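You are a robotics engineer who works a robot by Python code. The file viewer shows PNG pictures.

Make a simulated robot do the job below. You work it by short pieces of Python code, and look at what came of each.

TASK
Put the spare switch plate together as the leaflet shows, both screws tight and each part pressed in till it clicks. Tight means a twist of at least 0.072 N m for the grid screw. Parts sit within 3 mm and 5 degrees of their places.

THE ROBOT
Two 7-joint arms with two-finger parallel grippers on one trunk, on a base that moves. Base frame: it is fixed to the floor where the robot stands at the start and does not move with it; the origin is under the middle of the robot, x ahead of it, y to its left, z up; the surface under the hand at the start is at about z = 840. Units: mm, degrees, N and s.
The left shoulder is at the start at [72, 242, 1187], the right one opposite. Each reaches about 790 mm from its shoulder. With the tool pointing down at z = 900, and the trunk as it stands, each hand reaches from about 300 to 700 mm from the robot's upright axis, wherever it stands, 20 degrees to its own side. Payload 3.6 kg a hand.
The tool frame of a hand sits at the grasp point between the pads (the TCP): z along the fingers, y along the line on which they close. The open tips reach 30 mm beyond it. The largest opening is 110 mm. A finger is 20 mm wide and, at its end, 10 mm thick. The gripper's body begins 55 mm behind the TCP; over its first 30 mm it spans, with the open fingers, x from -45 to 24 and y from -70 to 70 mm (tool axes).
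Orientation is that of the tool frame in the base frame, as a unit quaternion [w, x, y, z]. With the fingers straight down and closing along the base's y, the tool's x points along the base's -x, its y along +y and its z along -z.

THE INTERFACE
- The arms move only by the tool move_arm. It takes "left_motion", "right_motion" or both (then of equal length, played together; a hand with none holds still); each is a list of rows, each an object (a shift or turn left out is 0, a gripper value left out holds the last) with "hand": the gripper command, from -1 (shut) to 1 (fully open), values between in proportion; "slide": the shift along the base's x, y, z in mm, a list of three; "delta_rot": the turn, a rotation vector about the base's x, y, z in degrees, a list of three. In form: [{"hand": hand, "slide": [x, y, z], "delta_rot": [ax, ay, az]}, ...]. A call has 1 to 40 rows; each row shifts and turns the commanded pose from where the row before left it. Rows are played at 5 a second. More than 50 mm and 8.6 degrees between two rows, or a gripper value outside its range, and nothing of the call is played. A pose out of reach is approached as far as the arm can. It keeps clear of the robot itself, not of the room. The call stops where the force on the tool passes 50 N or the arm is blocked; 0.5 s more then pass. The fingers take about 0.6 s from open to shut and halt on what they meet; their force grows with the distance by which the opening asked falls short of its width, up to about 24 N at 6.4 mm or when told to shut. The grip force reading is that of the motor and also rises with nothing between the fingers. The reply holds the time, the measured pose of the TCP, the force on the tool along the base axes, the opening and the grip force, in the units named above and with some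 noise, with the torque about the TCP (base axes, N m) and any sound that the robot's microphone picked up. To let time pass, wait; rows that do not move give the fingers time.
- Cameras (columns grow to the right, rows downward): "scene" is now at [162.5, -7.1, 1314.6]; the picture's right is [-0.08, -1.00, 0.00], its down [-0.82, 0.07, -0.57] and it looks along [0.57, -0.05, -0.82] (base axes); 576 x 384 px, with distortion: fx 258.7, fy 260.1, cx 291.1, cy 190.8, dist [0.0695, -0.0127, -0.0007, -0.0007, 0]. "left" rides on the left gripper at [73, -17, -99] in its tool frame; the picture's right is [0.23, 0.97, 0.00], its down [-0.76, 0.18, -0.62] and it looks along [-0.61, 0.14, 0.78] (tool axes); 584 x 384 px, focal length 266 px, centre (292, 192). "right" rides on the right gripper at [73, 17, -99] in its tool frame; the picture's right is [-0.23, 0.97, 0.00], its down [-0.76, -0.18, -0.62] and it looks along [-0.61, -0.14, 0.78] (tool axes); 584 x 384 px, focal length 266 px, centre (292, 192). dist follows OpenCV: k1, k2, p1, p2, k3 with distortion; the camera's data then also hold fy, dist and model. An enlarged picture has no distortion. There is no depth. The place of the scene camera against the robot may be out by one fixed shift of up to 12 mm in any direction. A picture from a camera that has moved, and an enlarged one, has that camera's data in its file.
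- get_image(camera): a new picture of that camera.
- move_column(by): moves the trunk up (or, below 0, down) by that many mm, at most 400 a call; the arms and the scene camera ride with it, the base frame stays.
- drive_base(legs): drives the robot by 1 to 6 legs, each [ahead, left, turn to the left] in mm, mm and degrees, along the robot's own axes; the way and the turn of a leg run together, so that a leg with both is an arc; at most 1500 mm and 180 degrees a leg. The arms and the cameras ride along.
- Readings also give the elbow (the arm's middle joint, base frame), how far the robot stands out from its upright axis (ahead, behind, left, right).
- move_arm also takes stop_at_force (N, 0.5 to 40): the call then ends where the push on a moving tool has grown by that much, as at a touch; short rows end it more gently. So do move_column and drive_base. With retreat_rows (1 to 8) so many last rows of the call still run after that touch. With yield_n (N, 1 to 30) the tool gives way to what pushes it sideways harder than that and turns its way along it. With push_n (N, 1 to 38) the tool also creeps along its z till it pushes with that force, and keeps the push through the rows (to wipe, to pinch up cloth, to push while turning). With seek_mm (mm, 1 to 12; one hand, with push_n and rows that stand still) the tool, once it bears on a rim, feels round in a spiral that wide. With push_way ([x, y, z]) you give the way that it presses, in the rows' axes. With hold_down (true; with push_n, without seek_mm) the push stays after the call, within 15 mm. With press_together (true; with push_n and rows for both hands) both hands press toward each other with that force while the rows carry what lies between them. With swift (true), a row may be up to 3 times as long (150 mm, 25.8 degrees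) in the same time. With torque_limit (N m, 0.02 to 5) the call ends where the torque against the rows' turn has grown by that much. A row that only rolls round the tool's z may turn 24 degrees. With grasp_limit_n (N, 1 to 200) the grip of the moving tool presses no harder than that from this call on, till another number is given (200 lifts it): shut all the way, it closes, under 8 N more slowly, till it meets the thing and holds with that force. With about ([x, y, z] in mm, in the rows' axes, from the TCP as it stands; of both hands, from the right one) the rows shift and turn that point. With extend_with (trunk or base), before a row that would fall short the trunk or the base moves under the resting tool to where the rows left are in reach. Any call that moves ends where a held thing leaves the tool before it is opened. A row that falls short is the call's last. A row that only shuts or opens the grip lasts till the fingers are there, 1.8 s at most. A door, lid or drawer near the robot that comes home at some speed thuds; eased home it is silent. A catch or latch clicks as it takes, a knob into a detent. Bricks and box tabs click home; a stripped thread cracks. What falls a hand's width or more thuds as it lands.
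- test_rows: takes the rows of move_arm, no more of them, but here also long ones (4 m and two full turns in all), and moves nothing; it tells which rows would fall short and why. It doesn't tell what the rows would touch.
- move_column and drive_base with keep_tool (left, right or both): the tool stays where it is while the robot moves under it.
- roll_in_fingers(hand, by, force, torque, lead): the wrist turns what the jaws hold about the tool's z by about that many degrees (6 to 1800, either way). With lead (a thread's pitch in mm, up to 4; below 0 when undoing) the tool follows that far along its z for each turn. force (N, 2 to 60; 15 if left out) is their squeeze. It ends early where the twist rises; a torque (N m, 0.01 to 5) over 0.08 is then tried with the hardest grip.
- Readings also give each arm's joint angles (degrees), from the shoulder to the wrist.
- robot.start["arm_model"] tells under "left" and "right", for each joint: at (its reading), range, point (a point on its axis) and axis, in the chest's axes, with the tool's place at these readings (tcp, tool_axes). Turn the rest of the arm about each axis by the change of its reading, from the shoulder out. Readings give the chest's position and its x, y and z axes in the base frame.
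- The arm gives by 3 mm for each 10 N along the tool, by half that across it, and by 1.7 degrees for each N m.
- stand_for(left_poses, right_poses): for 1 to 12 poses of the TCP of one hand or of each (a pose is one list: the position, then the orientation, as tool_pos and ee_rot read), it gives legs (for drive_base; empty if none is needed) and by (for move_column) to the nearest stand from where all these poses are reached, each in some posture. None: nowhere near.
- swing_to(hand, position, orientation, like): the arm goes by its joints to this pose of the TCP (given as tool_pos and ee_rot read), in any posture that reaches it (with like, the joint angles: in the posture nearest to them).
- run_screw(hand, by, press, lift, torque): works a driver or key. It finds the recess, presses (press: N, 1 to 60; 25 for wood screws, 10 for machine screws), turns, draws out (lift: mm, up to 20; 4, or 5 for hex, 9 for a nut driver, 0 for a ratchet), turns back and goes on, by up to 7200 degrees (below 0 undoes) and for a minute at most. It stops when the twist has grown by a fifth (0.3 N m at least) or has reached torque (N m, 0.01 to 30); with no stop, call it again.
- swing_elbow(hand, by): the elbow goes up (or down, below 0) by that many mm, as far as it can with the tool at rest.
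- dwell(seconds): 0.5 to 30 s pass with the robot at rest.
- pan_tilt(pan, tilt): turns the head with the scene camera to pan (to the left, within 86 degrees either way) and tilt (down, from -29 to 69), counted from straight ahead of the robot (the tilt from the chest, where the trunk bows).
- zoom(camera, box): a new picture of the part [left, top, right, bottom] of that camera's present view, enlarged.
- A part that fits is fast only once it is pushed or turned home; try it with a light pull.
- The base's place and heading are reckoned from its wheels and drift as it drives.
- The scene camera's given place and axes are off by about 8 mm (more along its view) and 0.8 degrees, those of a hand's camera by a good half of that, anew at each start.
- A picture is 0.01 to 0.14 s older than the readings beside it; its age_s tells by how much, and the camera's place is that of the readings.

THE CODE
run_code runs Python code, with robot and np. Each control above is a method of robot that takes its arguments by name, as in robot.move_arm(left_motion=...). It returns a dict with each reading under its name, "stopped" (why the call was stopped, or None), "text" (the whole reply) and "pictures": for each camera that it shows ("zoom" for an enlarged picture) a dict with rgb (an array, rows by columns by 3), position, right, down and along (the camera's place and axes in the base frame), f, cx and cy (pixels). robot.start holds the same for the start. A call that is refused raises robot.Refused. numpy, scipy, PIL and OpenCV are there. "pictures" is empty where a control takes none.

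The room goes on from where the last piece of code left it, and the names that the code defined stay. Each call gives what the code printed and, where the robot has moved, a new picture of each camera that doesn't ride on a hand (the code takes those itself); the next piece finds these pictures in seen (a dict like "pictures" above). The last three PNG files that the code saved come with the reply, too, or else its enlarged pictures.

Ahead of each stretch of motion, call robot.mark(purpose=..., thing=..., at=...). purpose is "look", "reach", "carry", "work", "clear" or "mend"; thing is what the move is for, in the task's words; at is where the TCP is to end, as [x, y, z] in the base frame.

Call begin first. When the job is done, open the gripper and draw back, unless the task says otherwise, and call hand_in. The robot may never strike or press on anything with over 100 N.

Request:
begin()

```text
The code runs in /workdir/runs/start0.
time_s: 0.0
left_tool_pos: [370.6, 246.3, 1173.6]
left_ee_rot: [-0.001, -0.001, 1.0, 0.001]
left_wrist_force: [-0.1, 0.3, 0.7]
left_wrist_torque: [0.02, 0.0, -0.03]
left_width: 110.1
left_finger_force: 0.0
left_joint angles: [132.4, 57.8, -94.0, 121.2, 163.8, -127.0, 110.8]
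left_elbow: [231.9, 488.3, 1291.1]
right_tool_pos: [430.3, -74.0, 1194.0]
right_ee_rot: [-0.001, 0.0, 1.0, 0.001]
right_wrist_force: [-0.4, -0.8, 0.9]
right_wrist_torque: [-0.02, 0.02, 0.02]
right_width: 109.9
right_finger_force: 0.1
right_joint angles: [132.9, 23.5, -97.5, 97.0, -95.4, 113.8, -145.3]
right_elbow: [319.2, -338.8, 1351.5]
trunk travel left (down, up): [-303.0, 460.0]
robot x, y, heading: [-4.4, -0.7, -0.2]
stands out: [488.0, 270.0, 555.0, 402.0]
chest position: [53.5, -0.6, 1189.2]
chest axes: [[0.9894, 0.0, -0.1451], [0.0, 1.0, -0.0001], [0.1451, 0.0001, 0.9894]]
head pan, tilt: [-4.9, 54.9]
at 0 s; pictures: scene
```

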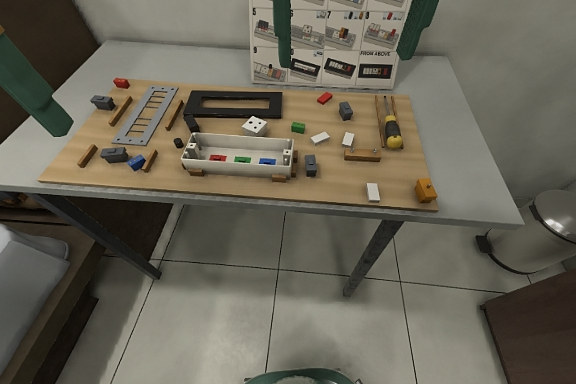

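```python
import numpy as np
from PIL import Image
print(robot.start.keys())
print({k:v for k,v in robot.start['pictures']['scene'].items() if k!='rgb'})
print(robot.start['arm_model'])
r=robot.zoom(camera='scene',box=[240,0,420,100])
r=robot.zoom(camera='scene',box=[60,70,250,200])
r=robot.zoom(camera='scene',box=[250,80,450,215])
```

```text
dict_keys(['stopped', 'text', 'time_s', 'left_tool_pos', 'left_ee_rot', 'left_wrist_force', 'left_wrist_torque', 'left_width', 'left_finger_force', 'left_joint angles', 'left_elbow', 'right_tool_pos', 'right_ee_rot', 'right_wrist_force', 'right_wrist_torque', 'right_width', 'right_finger_force', 'right_joint angles', 'right_elbow', 'trunk travel left (down, up)', 'robot x, y, heading', 'stands out', 'chest position', 'chest axes', 'head pan, tilt', 'pictures', 'arm_model'])
{'position': array([ 162.5,   -7.1, 1314.6]), 'right': array([-8.490e-02, -9.964e-01,  1.000e-04]), 'down': array([-0.8159,  0.0694, -0.574 ]), 'along': array([ 0.5719, -0.0488, -0.8189]), 'f': 258.7, 'cx': 291.1, 'cy': 190.8, 'fy': 260.1, 'dist': array([ 0.0695, -0.0127, -0.0007, -0.0007,  0.    ]), 'model': 'radial', 'age_s': 0.036}
{'left': {'at': [132.42, 57.85, -93.97, 121.19, 163.79, -126.96, 110.82], 'range': [[-66.0, 170.0], [-23.0, 147.0], [-147.0, 147.0], [2.0, 144.0], [-164.0, 164.0], [-164.0, 164.0], [-172.0, 172.0]], 'point': [[19.4, 173.6, 0.2], [19.4, 241.6, 0.2], [56.1, 320.8, 33.8], [161.4, 490.3, 127.4], [215.4, 421.1, 168.0], [287.8, 246.3, 218.5], [295.8, 246.3, 164.1]], 'axis': [[0.0, -1.0, -0.0001], [-0.675, -0.0001, 0.7379], [-0.3927, -0.8466, -0.3593], [0.6301, 0.0369, -0.7757], [-0.3698, 0.8926, -0.2579], [-0.874, 0.3071, 0.3767], [-0.1457, 0.0006, 0.9893]], 'slides': [False, False, False, False, False, False, False], 'tcp': [315.5, 246.2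, 30.5], 'tool_axes': [[-0.9893, -0.0012, -0.1457], [-0.0011, 1.0, -0.0008], [0.1457, -0.0006, -0.9893]]}, 'right': {'at': [132.91, 23.48, -97.48, 96.97, -95.37, 113.85, -145.3], 'range': [[-66.0, 170.0], [-23.0, 147.0], [-147.0, 147.0], [2.0, 144.0], [-164.0, 164.0], [-164.0, 164.0], [-172.0, 172.0]], 'point': [[19.4, -173.8, 0.2], [19.4, -241.8, 0.2], [82.2, -279.1, 58.6], [239.9, -339.6, 200.2], [287.7, -260.3, 227.8], [345.2, -74.1, 246.7], [353.2, -74.1, 192.3]], 'axis': [[0.0, -1.0, -0.0001], [0.6812, 0.0001, -0.7321], [0.6715, -0.3985, 0.6247], [-0.6374, 0.1194, 0.7613], [0.2936, 0.951, 0.0967], [-0.4157, 0.7119, -0.5661], [0.1446, 0.0002, -0.9895]], 'slides': [False, False, False, False, False, False, False], 'tcp': [372.7, -74.0, 58.7], 'tool_axes': [[-0.9895, -0.0003, -0.1446], [-0.0004, 1.0, 0.0002], [0.1446, 0.0002, -0.9895]]}}
at 0 s; pictures: 002_zoom.png, 003_zoom.png, 004_zoom.png
```

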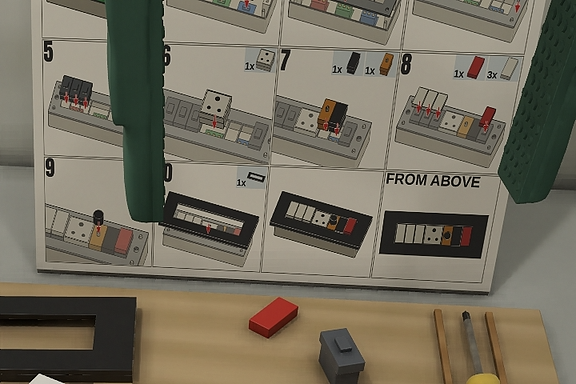

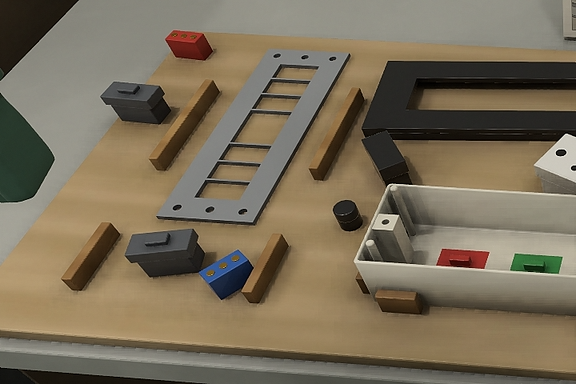

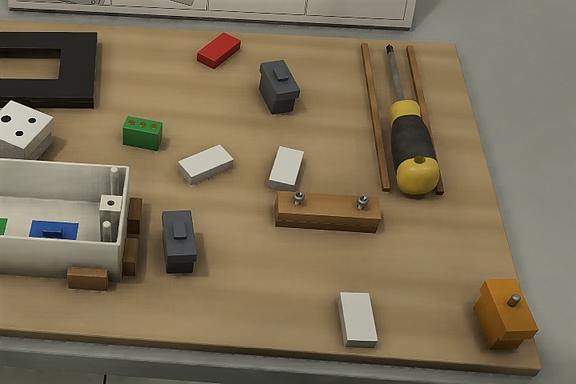

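```python
def cam(p): return {k:(np.round(v,4).tolist() if isinstance(v,np.ndarray) else v) for k,v in p.items() if k!='rgb'}
r=robot.get_image(camera='left'); L0=r['pictures']['left']; print(cam(L0))
r=robot.get_image(camera='right'); R0=r['pictures']['right']; print(cam(R0))
Image.fromarray(L0['rgb']).resize((1168,768),Image.LANCZOS).save('l.png')
Image.fromarray(R0['rgb']).resize((1168,768),Image.LANCZOS).save('r.png')
```

```text
{'position': [296.6, 230.2, 1273.1], 'right': [-0.2283, 0.9736, -0.0012], 'down': [0.7618, 0.1793, 0.6224], 'along': [0.6062, 0.1412, -0.7826], 'f': 266.1, 'cx': 292.0, 'cy': 192.0, 'age_s': 0.03}
{'position': [358.0, -57.0, 1290.9], 'right': [0.2283, 0.9736, -0.0], 'down': [0.7606, -0.1784, 0.6242], 'along': [0.6078, -0.1426, -0.7813], 'f': 266.1, 'cx': 292.0, 'cy': 192.0, 'age_s': 0.047}
at 0 s; pictures: l.png, r.png
```

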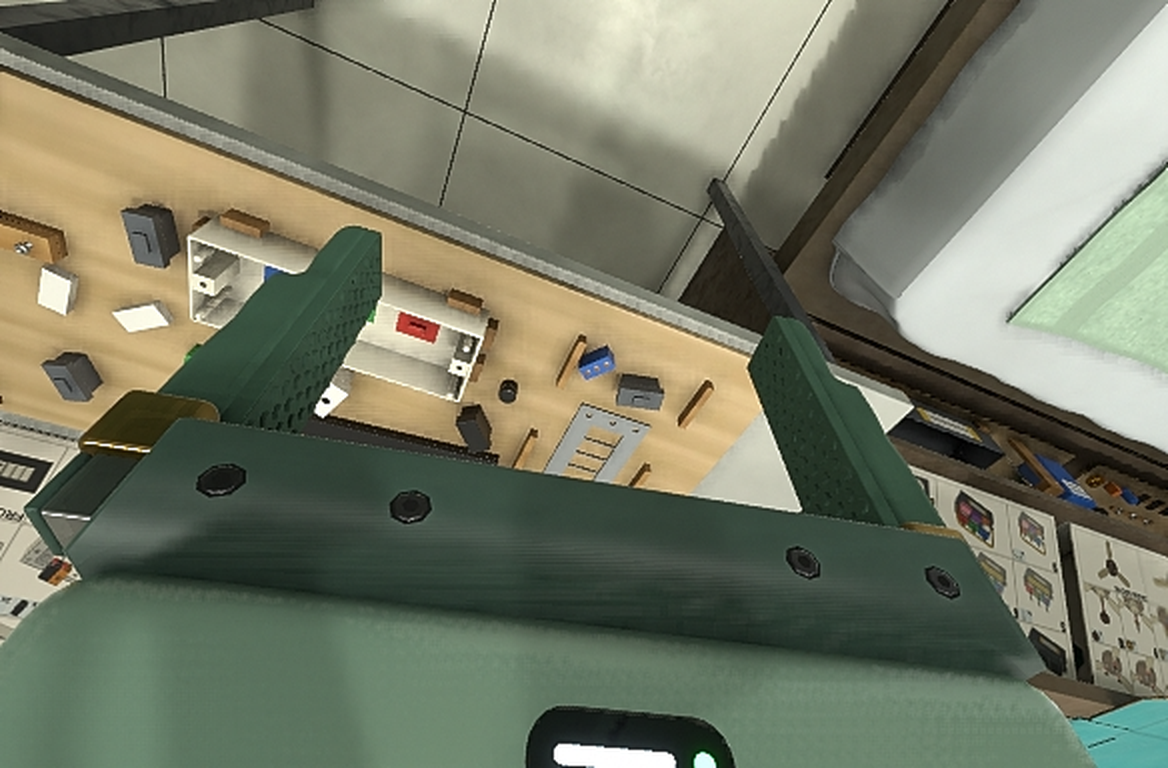

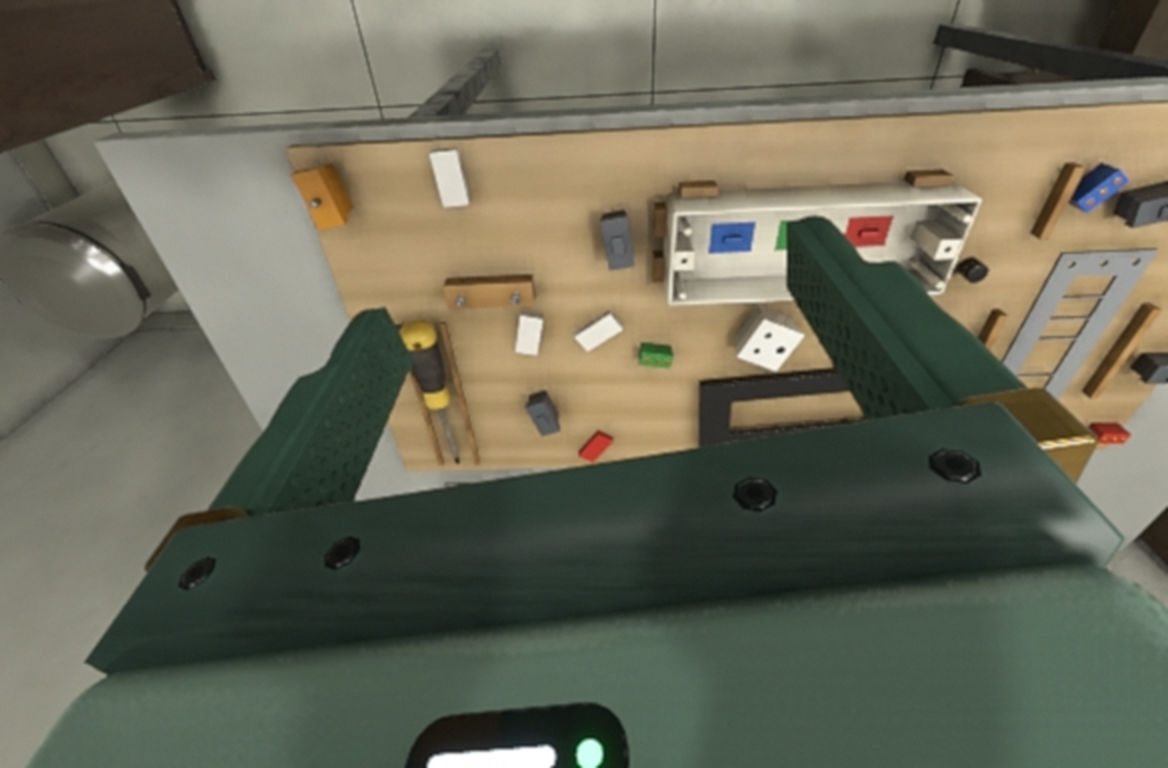

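```python
import cv2, pickle, time
from scipy.spatial.transform import Rotation as Rot
def ray(p,u,v):
    fx=p['f']; fy=p.get('fy',fx)
    if 'dist' in p and p['dist'] is not None:
        K=np.array([[fx,0,p['cx']],[0,fy,p['cy']],[0,0,1.]])
        x,y=cv2.undistortPoints(np.array([[[u,v]]],float),K,np.array(p['dist'],float))[0,0]
    else:
        x=(u-p['cx'])/fx; y=(v-p['cy'])/fy
    d=np.array(p['along'])+x*np.array(p['right'])+y*np.array(p['down'])
    return np.array(p['position'],float), d/np.linalg.norm(d)
def onz(p,u,v,z):
    o,d=ray(p,u,v); return o+d*(z-o[2])/d[2]
def proj(p,X):
    X=np.asarray(X,float); d=X-np.array(p['position'])
    z=d@np.array(p['along']); x=d@np.array(p['right'])/z; y=d@np.array(p['down'])/z
    if 'dist' in p and p['dist'] is not None:
        k1,k2,p1,p2,k3=p['dist']; r2=x*x+y*y; s=1+k1*r2+k2*r2*r2+k3*r2**3
        x,y=x*s+2*p1*x*y+p2*(r2+2*x*x), y*s+p1*(r2+2*y*y)+2*p2*x*y
    return np.stack([p['cx']+p['f']*x,p['cy']+p.get('fy',p['f'])*y],-1)
def tri(obs):
    A=np.zeros((3,3));b=np.zeros(3)
    rs=[ray(*o) for o in obs]
    for o,d in rs:
        M=np.eye(3)-np.outer(d,d);A+=M;b+=M@o
    X=np.linalg.solve(A,b)
    return X,[round(float(np.linalg.norm(np.cross(X-o,d))),2) for o,d in rs]
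def zoom(c,box): return robot.zoom(camera=c,box=[int(round(b)) for b in box])['pictures']['zoom']
def tiles(c,l,t,r,b,w=96,h=64):
    out=[]
    for y in np.arange(t,b,h-8):
        for x in np.arange(l,r,w-8):
            W=576 if c=='scene' else 584
            x=min(x,W-w); y=min(y,384-h)
            out.append(zoom(c,[x,y,x+w,y+h]))
    return out
def ortho(ps,x0,x1,y0,y1,z,s=3):
    # image: up = +x, left = +y
    xs=np.arange(x1,x0,-1/s); ys=np.arange(y1,y0,-1/s)
    X,Y=np.meshgrid(xs,ys,indexing='ij'); P=np.stack([X,Y,np.full_like(X,z)],-1)
    out=np.zeros(X.shape+(3,),np.uint8); best=np.zeros(X.shape)
    for p in ps:
        uv=proj(p,P).astype(np.float32); H,W=p['rgb'].shape[:2]
        m=np.minimum(np.minimum(uv[...,0],W-1-uv[...,0]),np.minimum(uv[...,1],H-1-uv[...,1]))
        im=cv2.remap(p['rgb'],uv[...,0],uv[...,1],cv2.INTER_LINEAR)
        k=m>best; out[k]=im[k]; best[k]=m[k]
    return out
S0=robot.start['pictures']['scene']
t=time.time()
TS0=tiles('scene',36,72,440,210)
print(len(TS0),time.time()-t, cam(TS0[0]), TS0[0]['rgb'].shape)
TR0=tiles('right',140,56,584,240)
TL0=tiles('left',0,90,380,250)
Image.fromarray(ortho(TS0,340,720,-330,450,840,2)).save('a.png')
Image.fromarray(ortho(TR0,340,720,-330,450,840,2)).save('b.png')
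Image.fromarray(ortho(TL0,340,720,-330,450,840,2)).save('c.png')
print(robot.get_image(camera='scene')['text'])
```

```text
15 9.160799741744995 {'position': [162.5, -7.1, 1314.6], 'right': [-0.0849, -0.9964, 0.0001], 'down': [-0.8159, 0.0694, -0.574], 'along': [0.5719, -0.0488, -0.8189], 'f': 1589.0, 'cx': 1501.9, 'cy': 700.4, 'age_s': 0.036} (384, 576, 3)
taken
at 0 s; pictures: a.png, b.png, c.png
```

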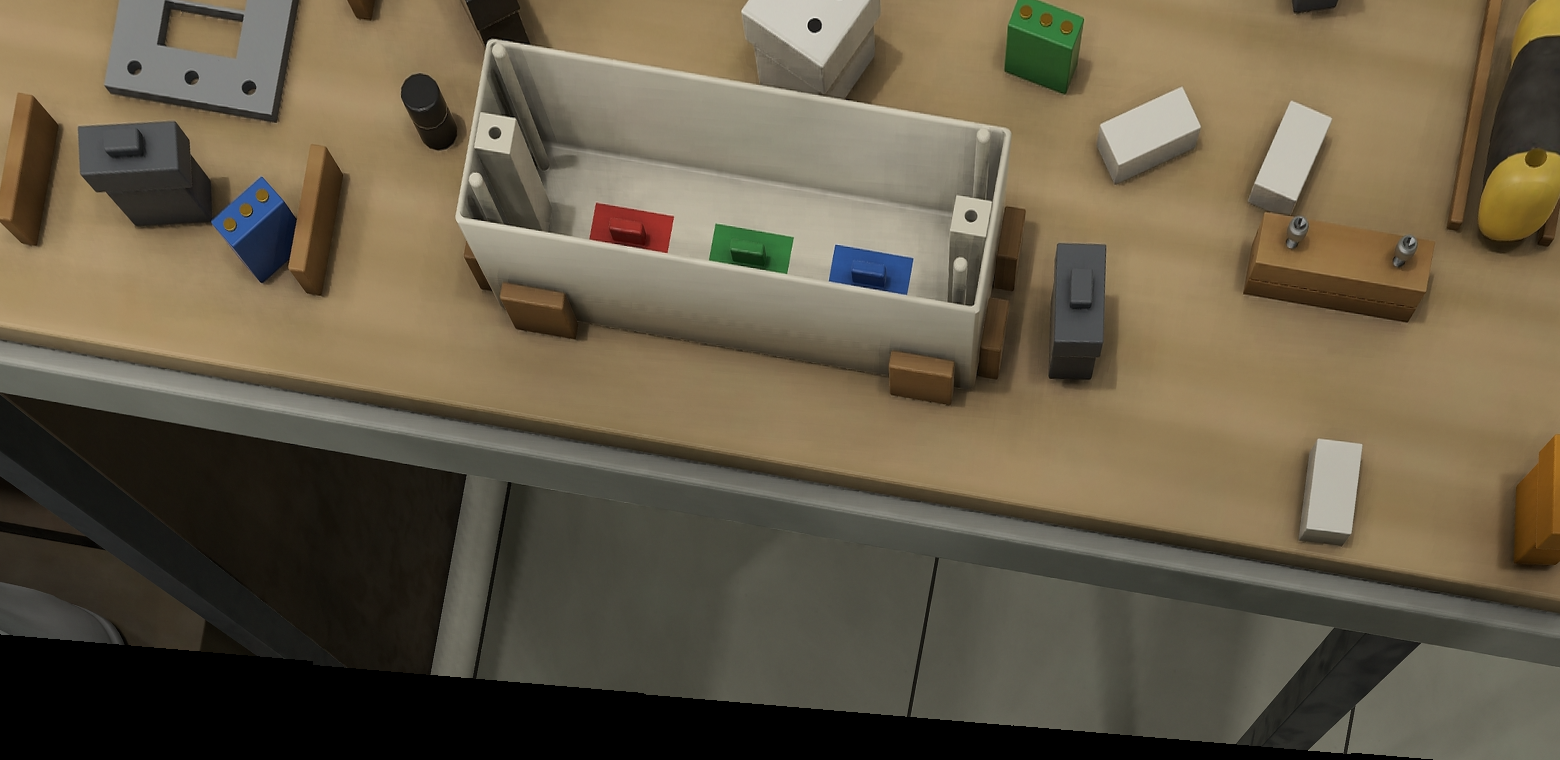

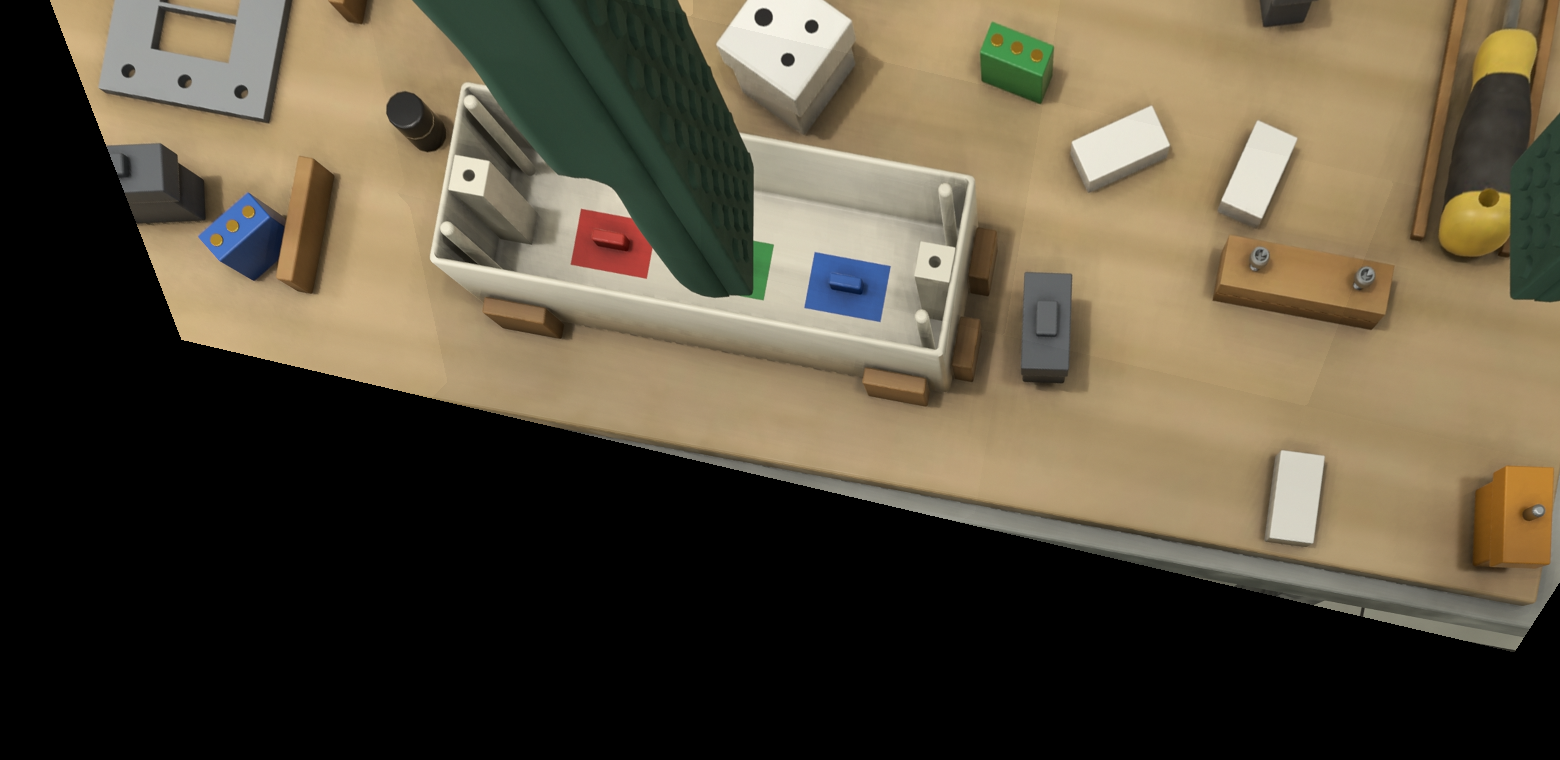

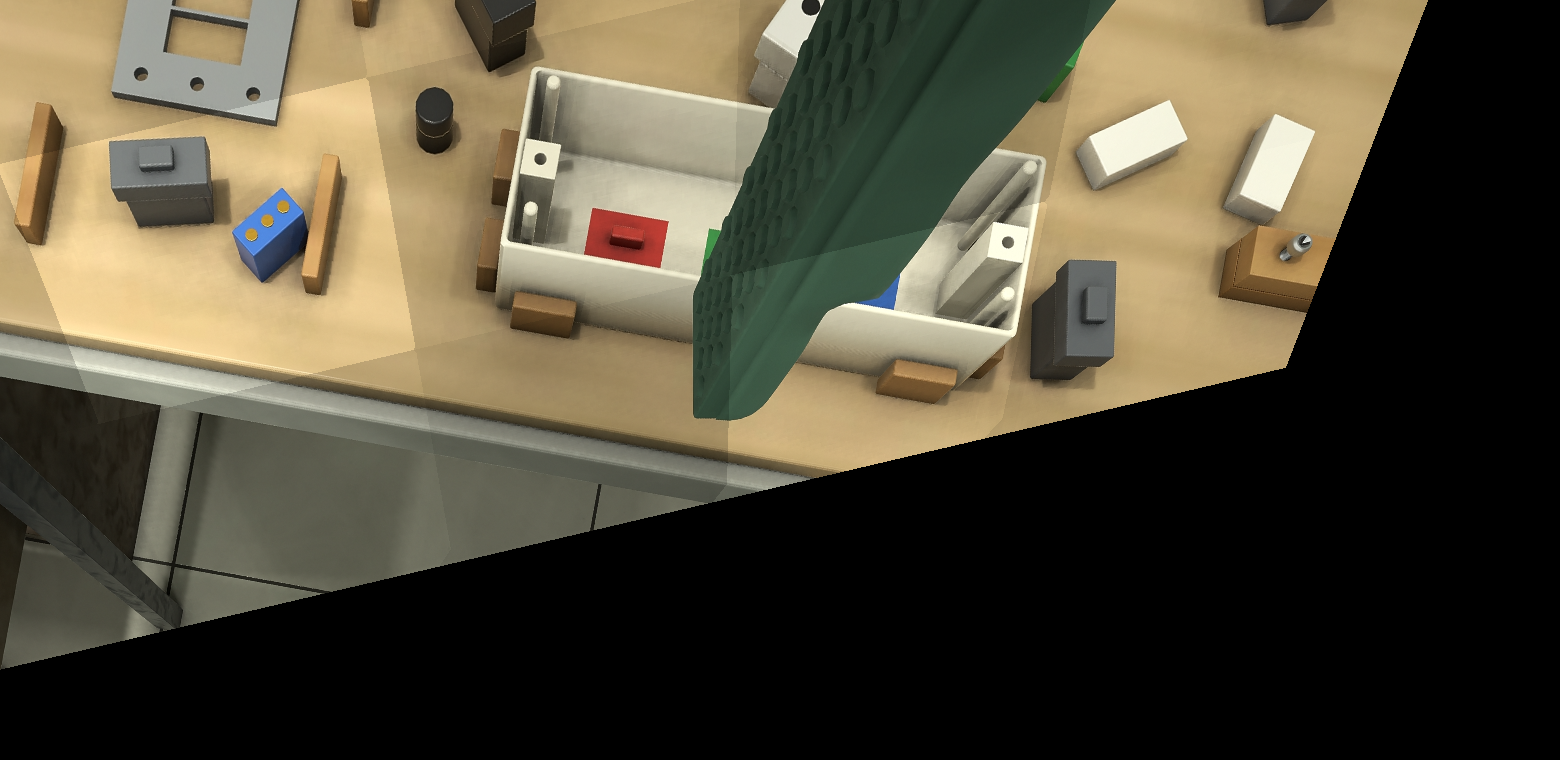

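```python
Image.fromarray(ortho(TS0,420,960,-400,580,840,1.6)).save('a.png')
Image.fromarray(ortho(TR0,420,960,-400,580,840,1.6)).save('b.png')
```

```text
at 0 s; pictures: a.png, b.png
```

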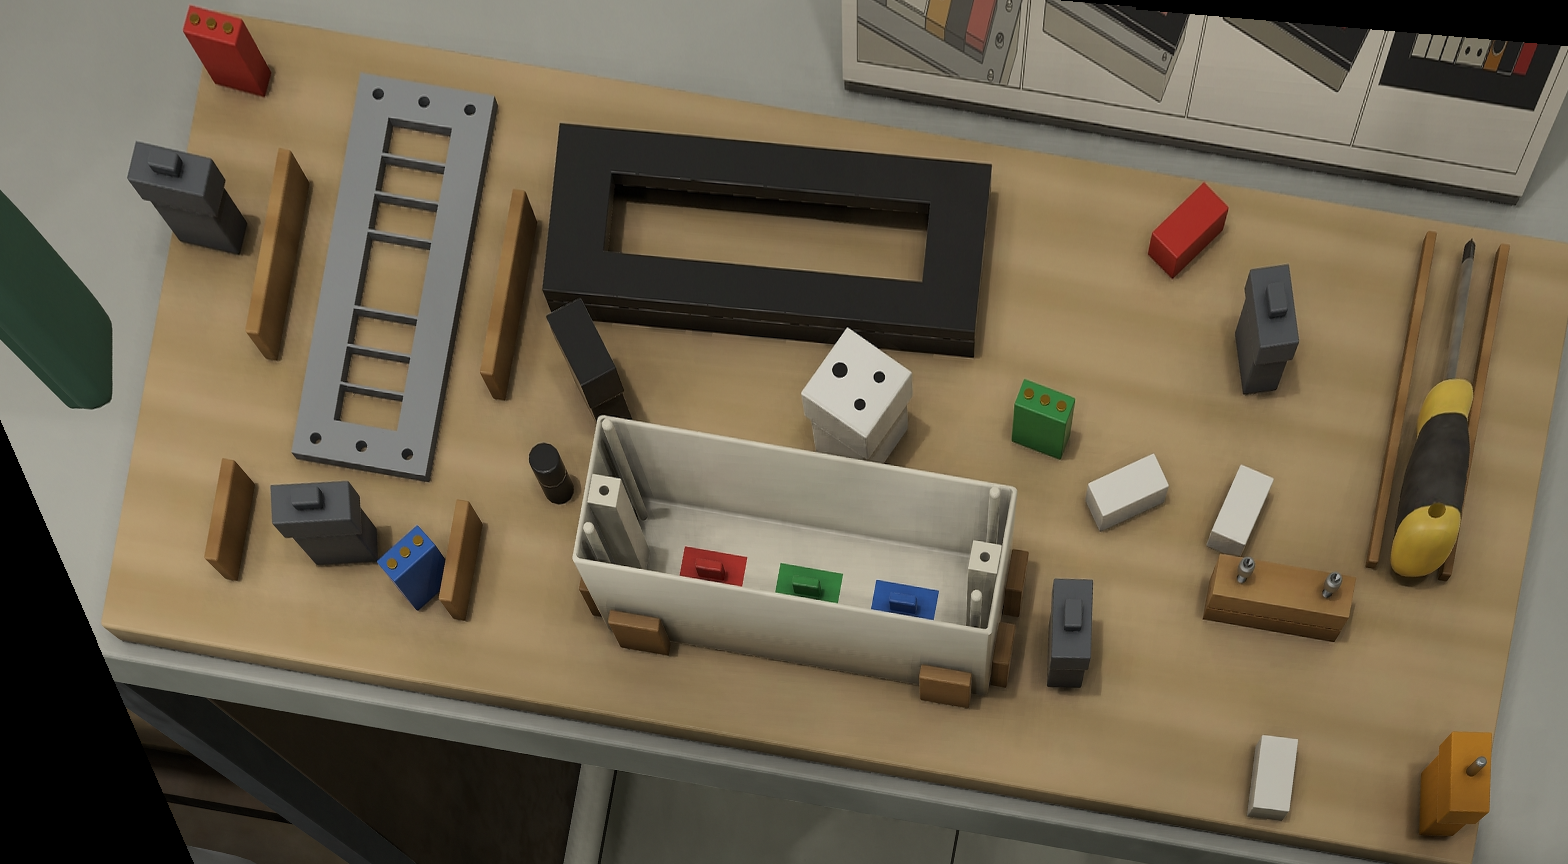

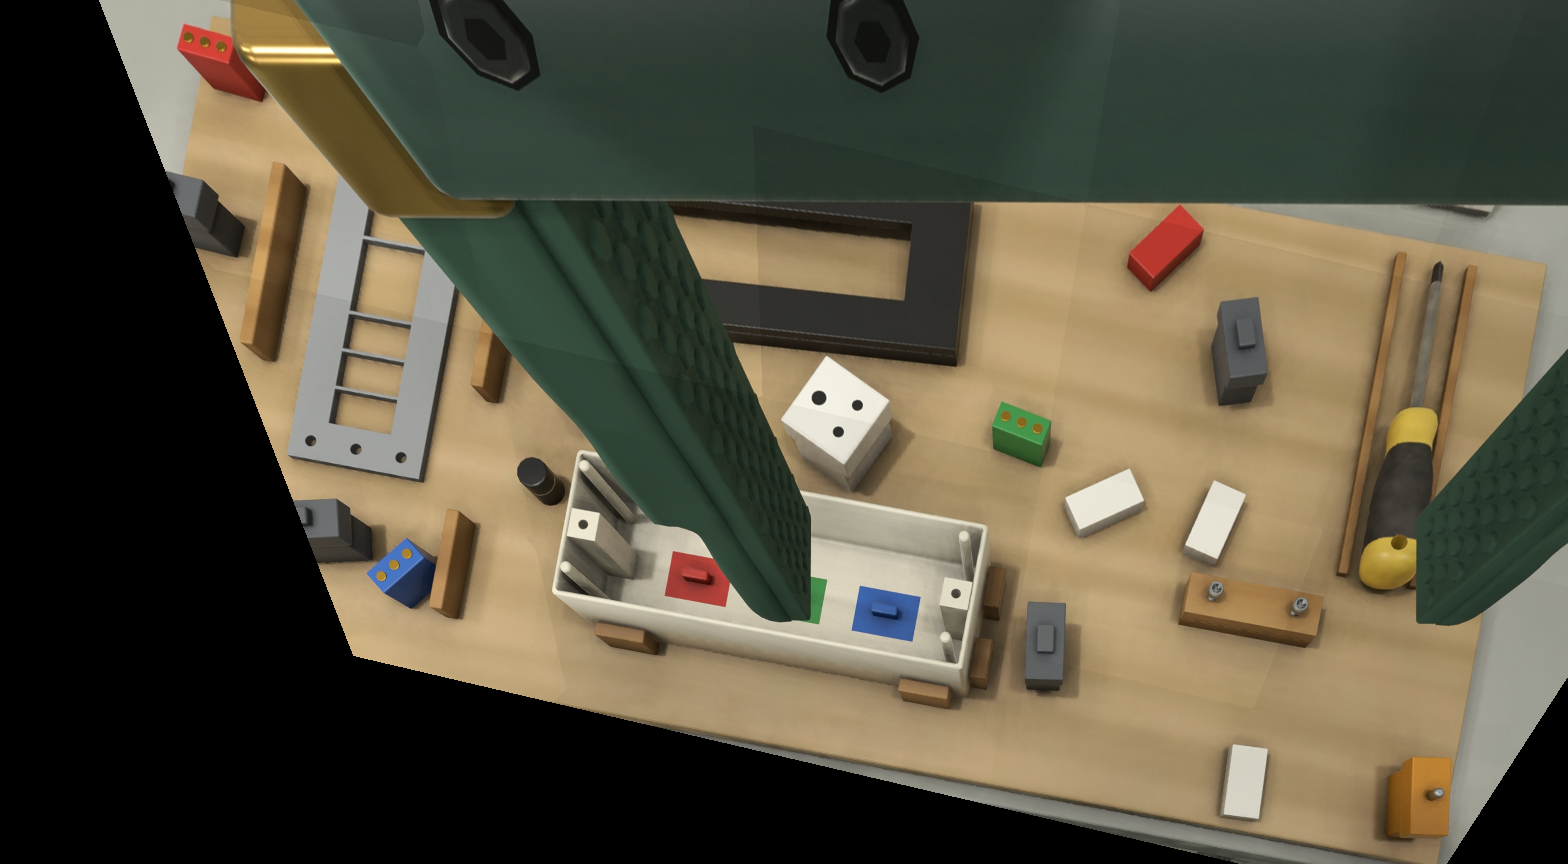

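```python
print('legs',onz(S0,346,296,0),onz(S0,158,277,0),'base front',onz(S0,305,368,250),onz(S0,305,368,150))
print('table edge',onz(S0,0,187,830),onz(S0,523,225,830))
print('board',onz(S0,38,181,840),onz(S0,438,209,840),onz(S0,411,96,840),onz(S0,111,79,840))
print('leaflet bottom',onz(S0,252,85,830),onz(S0,393,92,830))
a=onz(S0,0,187,830);b=onz(S0,523,225,830);print(np.degrees(np.arctan2(*(a-b)[:2])))
def o2w(px,py,x1=960,y1=580,s=1.6,z=840): return np.array([x1-py/s,y1-px/s,z])
def tro(a,b,c=None):
    obs=[]
    for p,q in ((S0,a),(R0,b),(L0,c)):
        if q is None: continue
        u,v=proj(p,q); obs.append((p,u,v))
    return tri(obs)
def o1(px,py): return o2w(px,py,720,450,2)
print('boss L',tro(o1(495,133),o1(469,175),o1(540,159)))
print('boss R',tro(o1(971,215),o1(934,262),o1(1007,242)))
print('grid hole',tro(o1(192,77),o1(185,81),o1(197,84)))
print('blue top',tro(o1(246,210),o1(232,226),o1(267,221)))
print('screw',tro(o1(1299,224),o1(1260,256),o1(1303,241)))
```

```text
legs [ 448.63022008 -295.55628816    0.        ] [620.55126023 613.38162032   0.        ] base front [185.66152592 -56.05573636 250.        ] [187.83713422 -60.65424626 150.        ]
table edge [563.94716873 592.40272683 830.        ] [ 377.64676357 -494.30845352  830.        ]
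board [566.27401491 512.70854417 840.        ] [ 421.51174104 -338.33701826  840.        ] [ 799.41693753 -413.39609337  840.        ] [950.15080136 473.57772962 840.        ]
leaflet bottom [913.49932122  52.07827448 830.        ] [ 837.78378997 -375.57653611  830.        ]
9.727940153682317
boss L (array([603.48520163, 184.3953578 , 887.70476122]), [2.99, 1.98, 1.26])
boss R (array([566.94394469, -25.90749625, 886.03590647]), [6.89, 5.0, 2.21])
grid hole (array([673.32761445, 349.48519604, 847.13955489]), [0.96, 1.15, 1.22])
blue top (array([592.95948792, 311.70175577, 863.76211186]), [1.17, 1.32, 0.51])
screw (array([ 582.11085168, -180.31514324,  864.10934608]), [8.7, 6.78, 2.41])
at 0 s; pictures: none, as the robot has not moved
```

```python
ST={}
def upd(r):
    global LAST
    LAST=r
    for k,v in r.items():
        if k not in('pictures','text'): ST[k]=v
    return r
upd(robot.start)
def q2R(q): return Rot.from_quat([q[1],q[2],q[3],q[0]]).as_matrix()
def R2q(R):
    q=Rot.from_matrix(R).as_quat(); return [float(q[3]),float(q[0]),float(q[1]),float(q[2])]
def pose(h,r=None):
    r=r or ST
    return np.array(r[h+'_tool_pos'],float), q2R(r[h+'_ee_rot'])
robot.mark(purpose='look',thing='leaflet',at=[400,-290,1130])
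n=6
w=np.diff(0.5-0.5*np.cos(np.linspace(0,np.pi,9)))
r=upd(robot.move_arm(right_motion=[{'slide':(np.array([-30,-216,-64])*k).tolist()} for k in w]))
print(r['text'])
r=upd(robot.pan_tilt(pan=-10,tilt=36))
print(r['text'])
```

```text
time_s: 2.0
left_tool_pos: [370.7, 245.8, 1173.7]
left_ee_rot: [-0.001, -0.001, 1.0, 0.0]
left_wrist_force: [0.4, -0.5, -0.4]
left_wrist_torque: [0.01, 0.04, 0.0]
left_width: 110.1
left_finger_force: 0.1
left_joint angles: [132.4, 57.8, -94.0, 121.1, 163.8, -126.9, 110.8]
left_elbow: [231.9, 488.3, 1291.1]
right_tool_pos: [401.0, -290.4, 1128.0]
right_ee_rot: [0.001, 0.0, 1.0, 0.001]
right_wrist_force: [0.4, 0.1, -1.2]
right_wrist_torque: [0.01, 0.03, 0.02]
right_width: 109.9
right_finger_force: 0.1
right_joint angles: [137.0, 62.6, -110.0, 118.7, -106.7, 116.4, -164.9]
right_elbow: [208.1, -505.1, 1284.2]
right joints allow a turn about the tool's z of: [360.0, 0.0]
trunk travel left (down, up): [-303.0, 460.0]
robot x, y, heading: [-4.4, -0.7, -0.2]
stands out: [455.0, 270.0, 554.0, 577.0]
chest position: [53.5, -0.7, 1189.2]
chest axes: [[0.9894, 0.0, -0.145], [0.0, 1.0, 0.0], [0.145, 0.0, 0.9894]]
head pan, tilt: [-4.9, 54.9]
time_s: 3.2
left_tool_pos: [370.7, 245.8, 1173.7]
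left_ee_rot: [-0.001, -0.001, 1.0, 0.001]
left_wrist_force: [0.0, -0.3, 0.2]
left_wrist_torque: [0.02, -0.05, 0.04]
left_width: 110.1
left_finger_force: 0.0
left_joint angles: [132.4, 57.8, -94.0, 121.1, 163.8, -126.9, 110.8]
left_elbow: [231.9, 488.3, 1291.1]
right_tool_pos: [400.5, -288.9, 1129.9]
right_ee_rot: [-0.001, 0.0, 1.0, 0.0]
right_wrist_force: [0.1, -0.7, -0.1]
right_wrist_torque: [-0.02, 0.01, -0.01]
right_width: 109.9
right_finger_force: 0.0
right_joint angles: [137.1, 62.3, -110.0, 118.5, -106.7, 116.6, -165.0]
right_elbow: [209.5, -504.6, 1286.8]
trunk travel left (down, up): [-303.0, 460.0]
robot x, y, heading: [-4.4, -0.7, -0.2]
stands out: [455.0, 270.0, 554.0, 577.0]
chest position: [53.5, -0.7, 1189.2]
chest axes: [[0.9894, 0.0, -0.145], [0.0, 1.0, 0.0], [0.145, 0.0, 0.9894]]
head pan, tilt: [-10.0, 36.0]
at 3 s; pictures: scene
```

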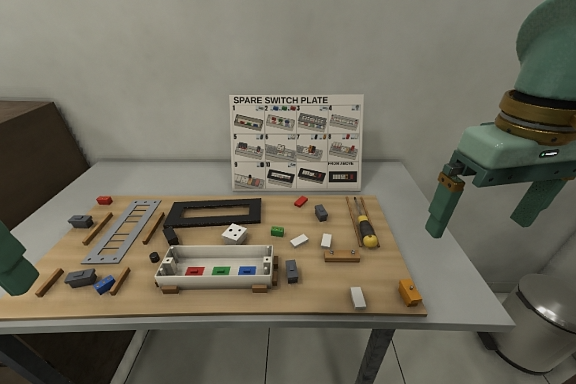

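```python
S1=seen['scene']
TS1=tiles('scene',20,188,440,320)
def up(p,name,s=2): Image.fromarray(p['rgb']).resize((p['rgb'].shape[1]*s,p['rgb'].shape[0]*s),Image.LANCZOS).save(name)
up(zoom('scene',[226,92,301,142]),'a.png')
up(zoom('scene',[292,92,367,142]),'b.png')
up(zoom('scene',[220,90,376,194]),'c.png')
```

```text
at 3 s; pictures: a.png, b.png, c.png
```

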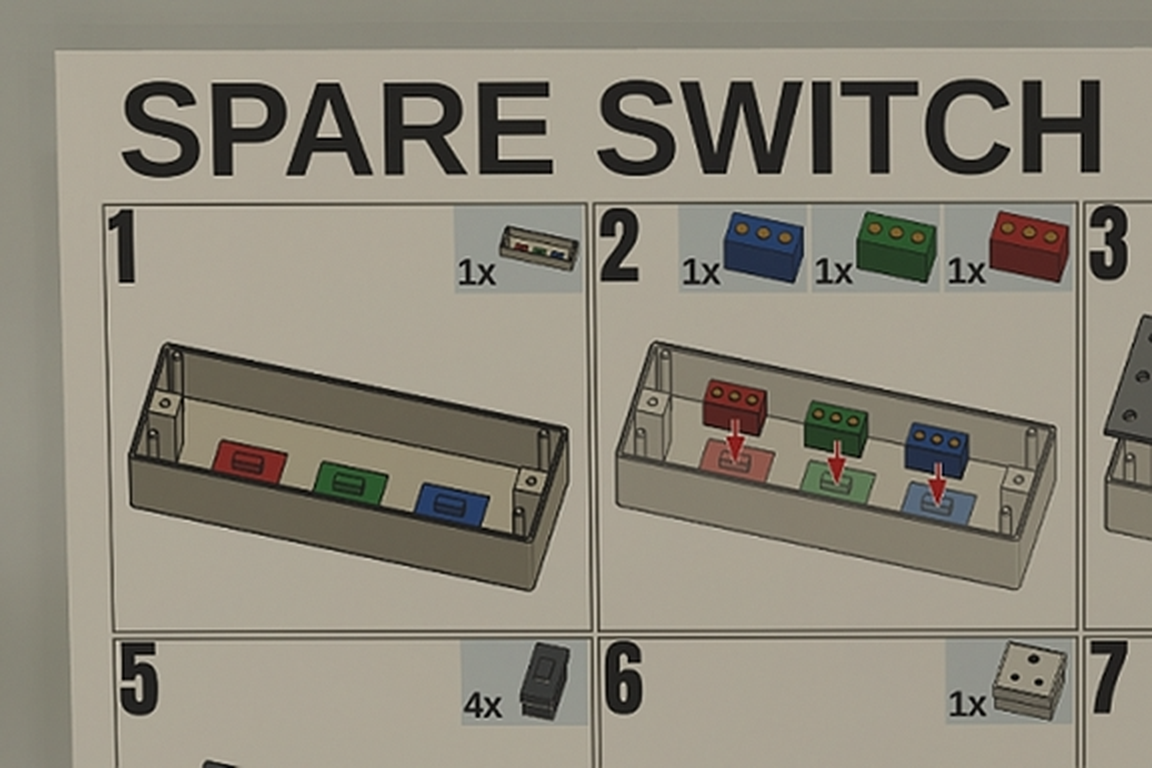

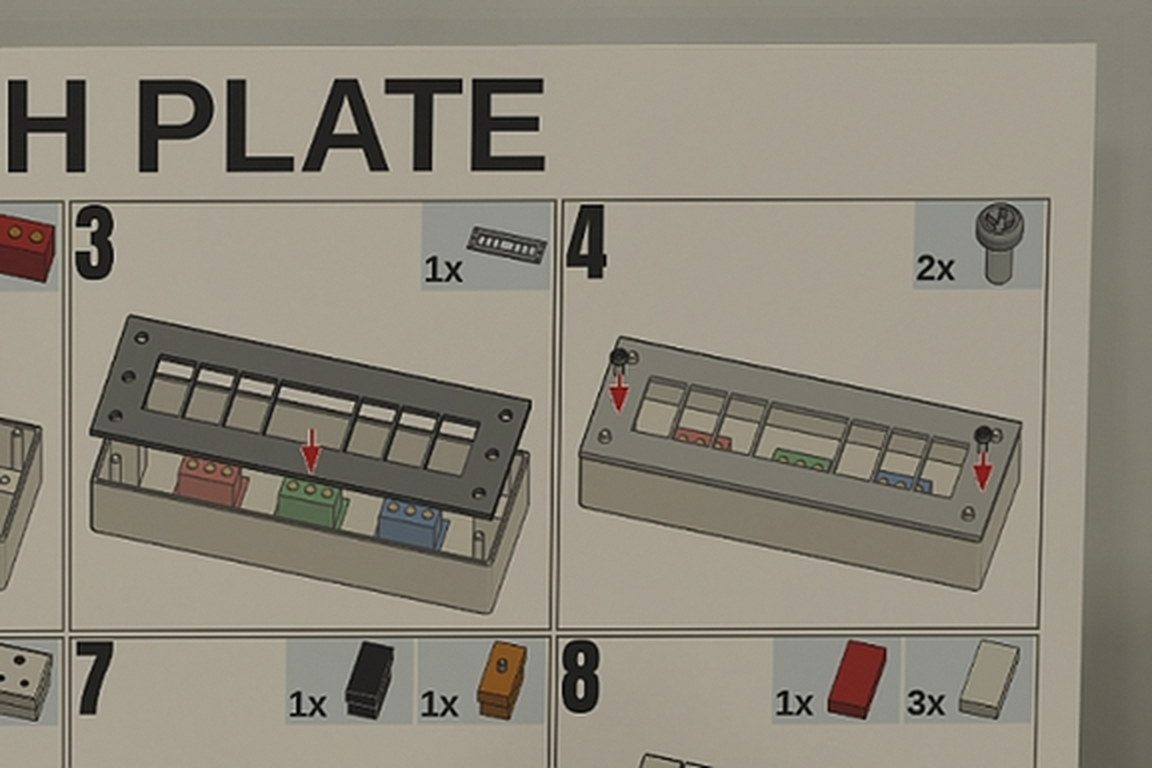

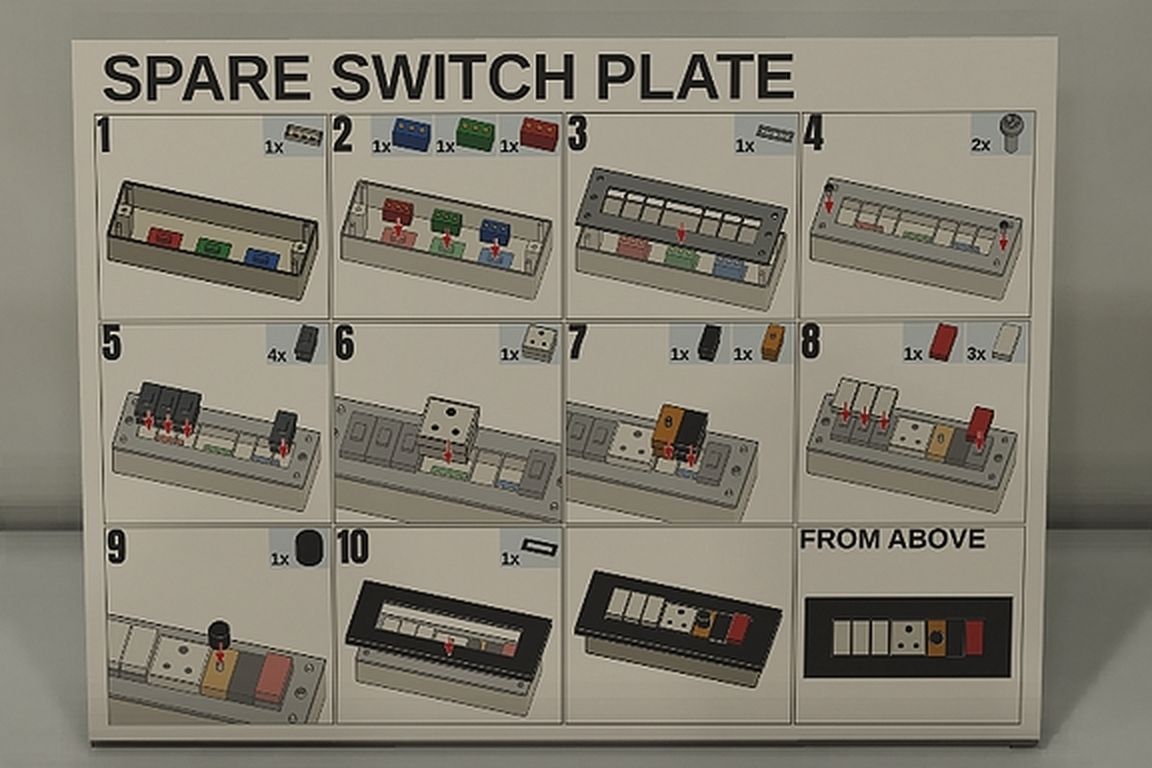

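```python
up(zoom('scene',[228,132,300,180]),'a.png')
up(zoom('scene',[294,132,366,180]),'b.png')
up(zoom('scene',[294,152,366,200]),'c.png')
```

```text
at 3 s; pictures: a.png, b.png, c.png
```

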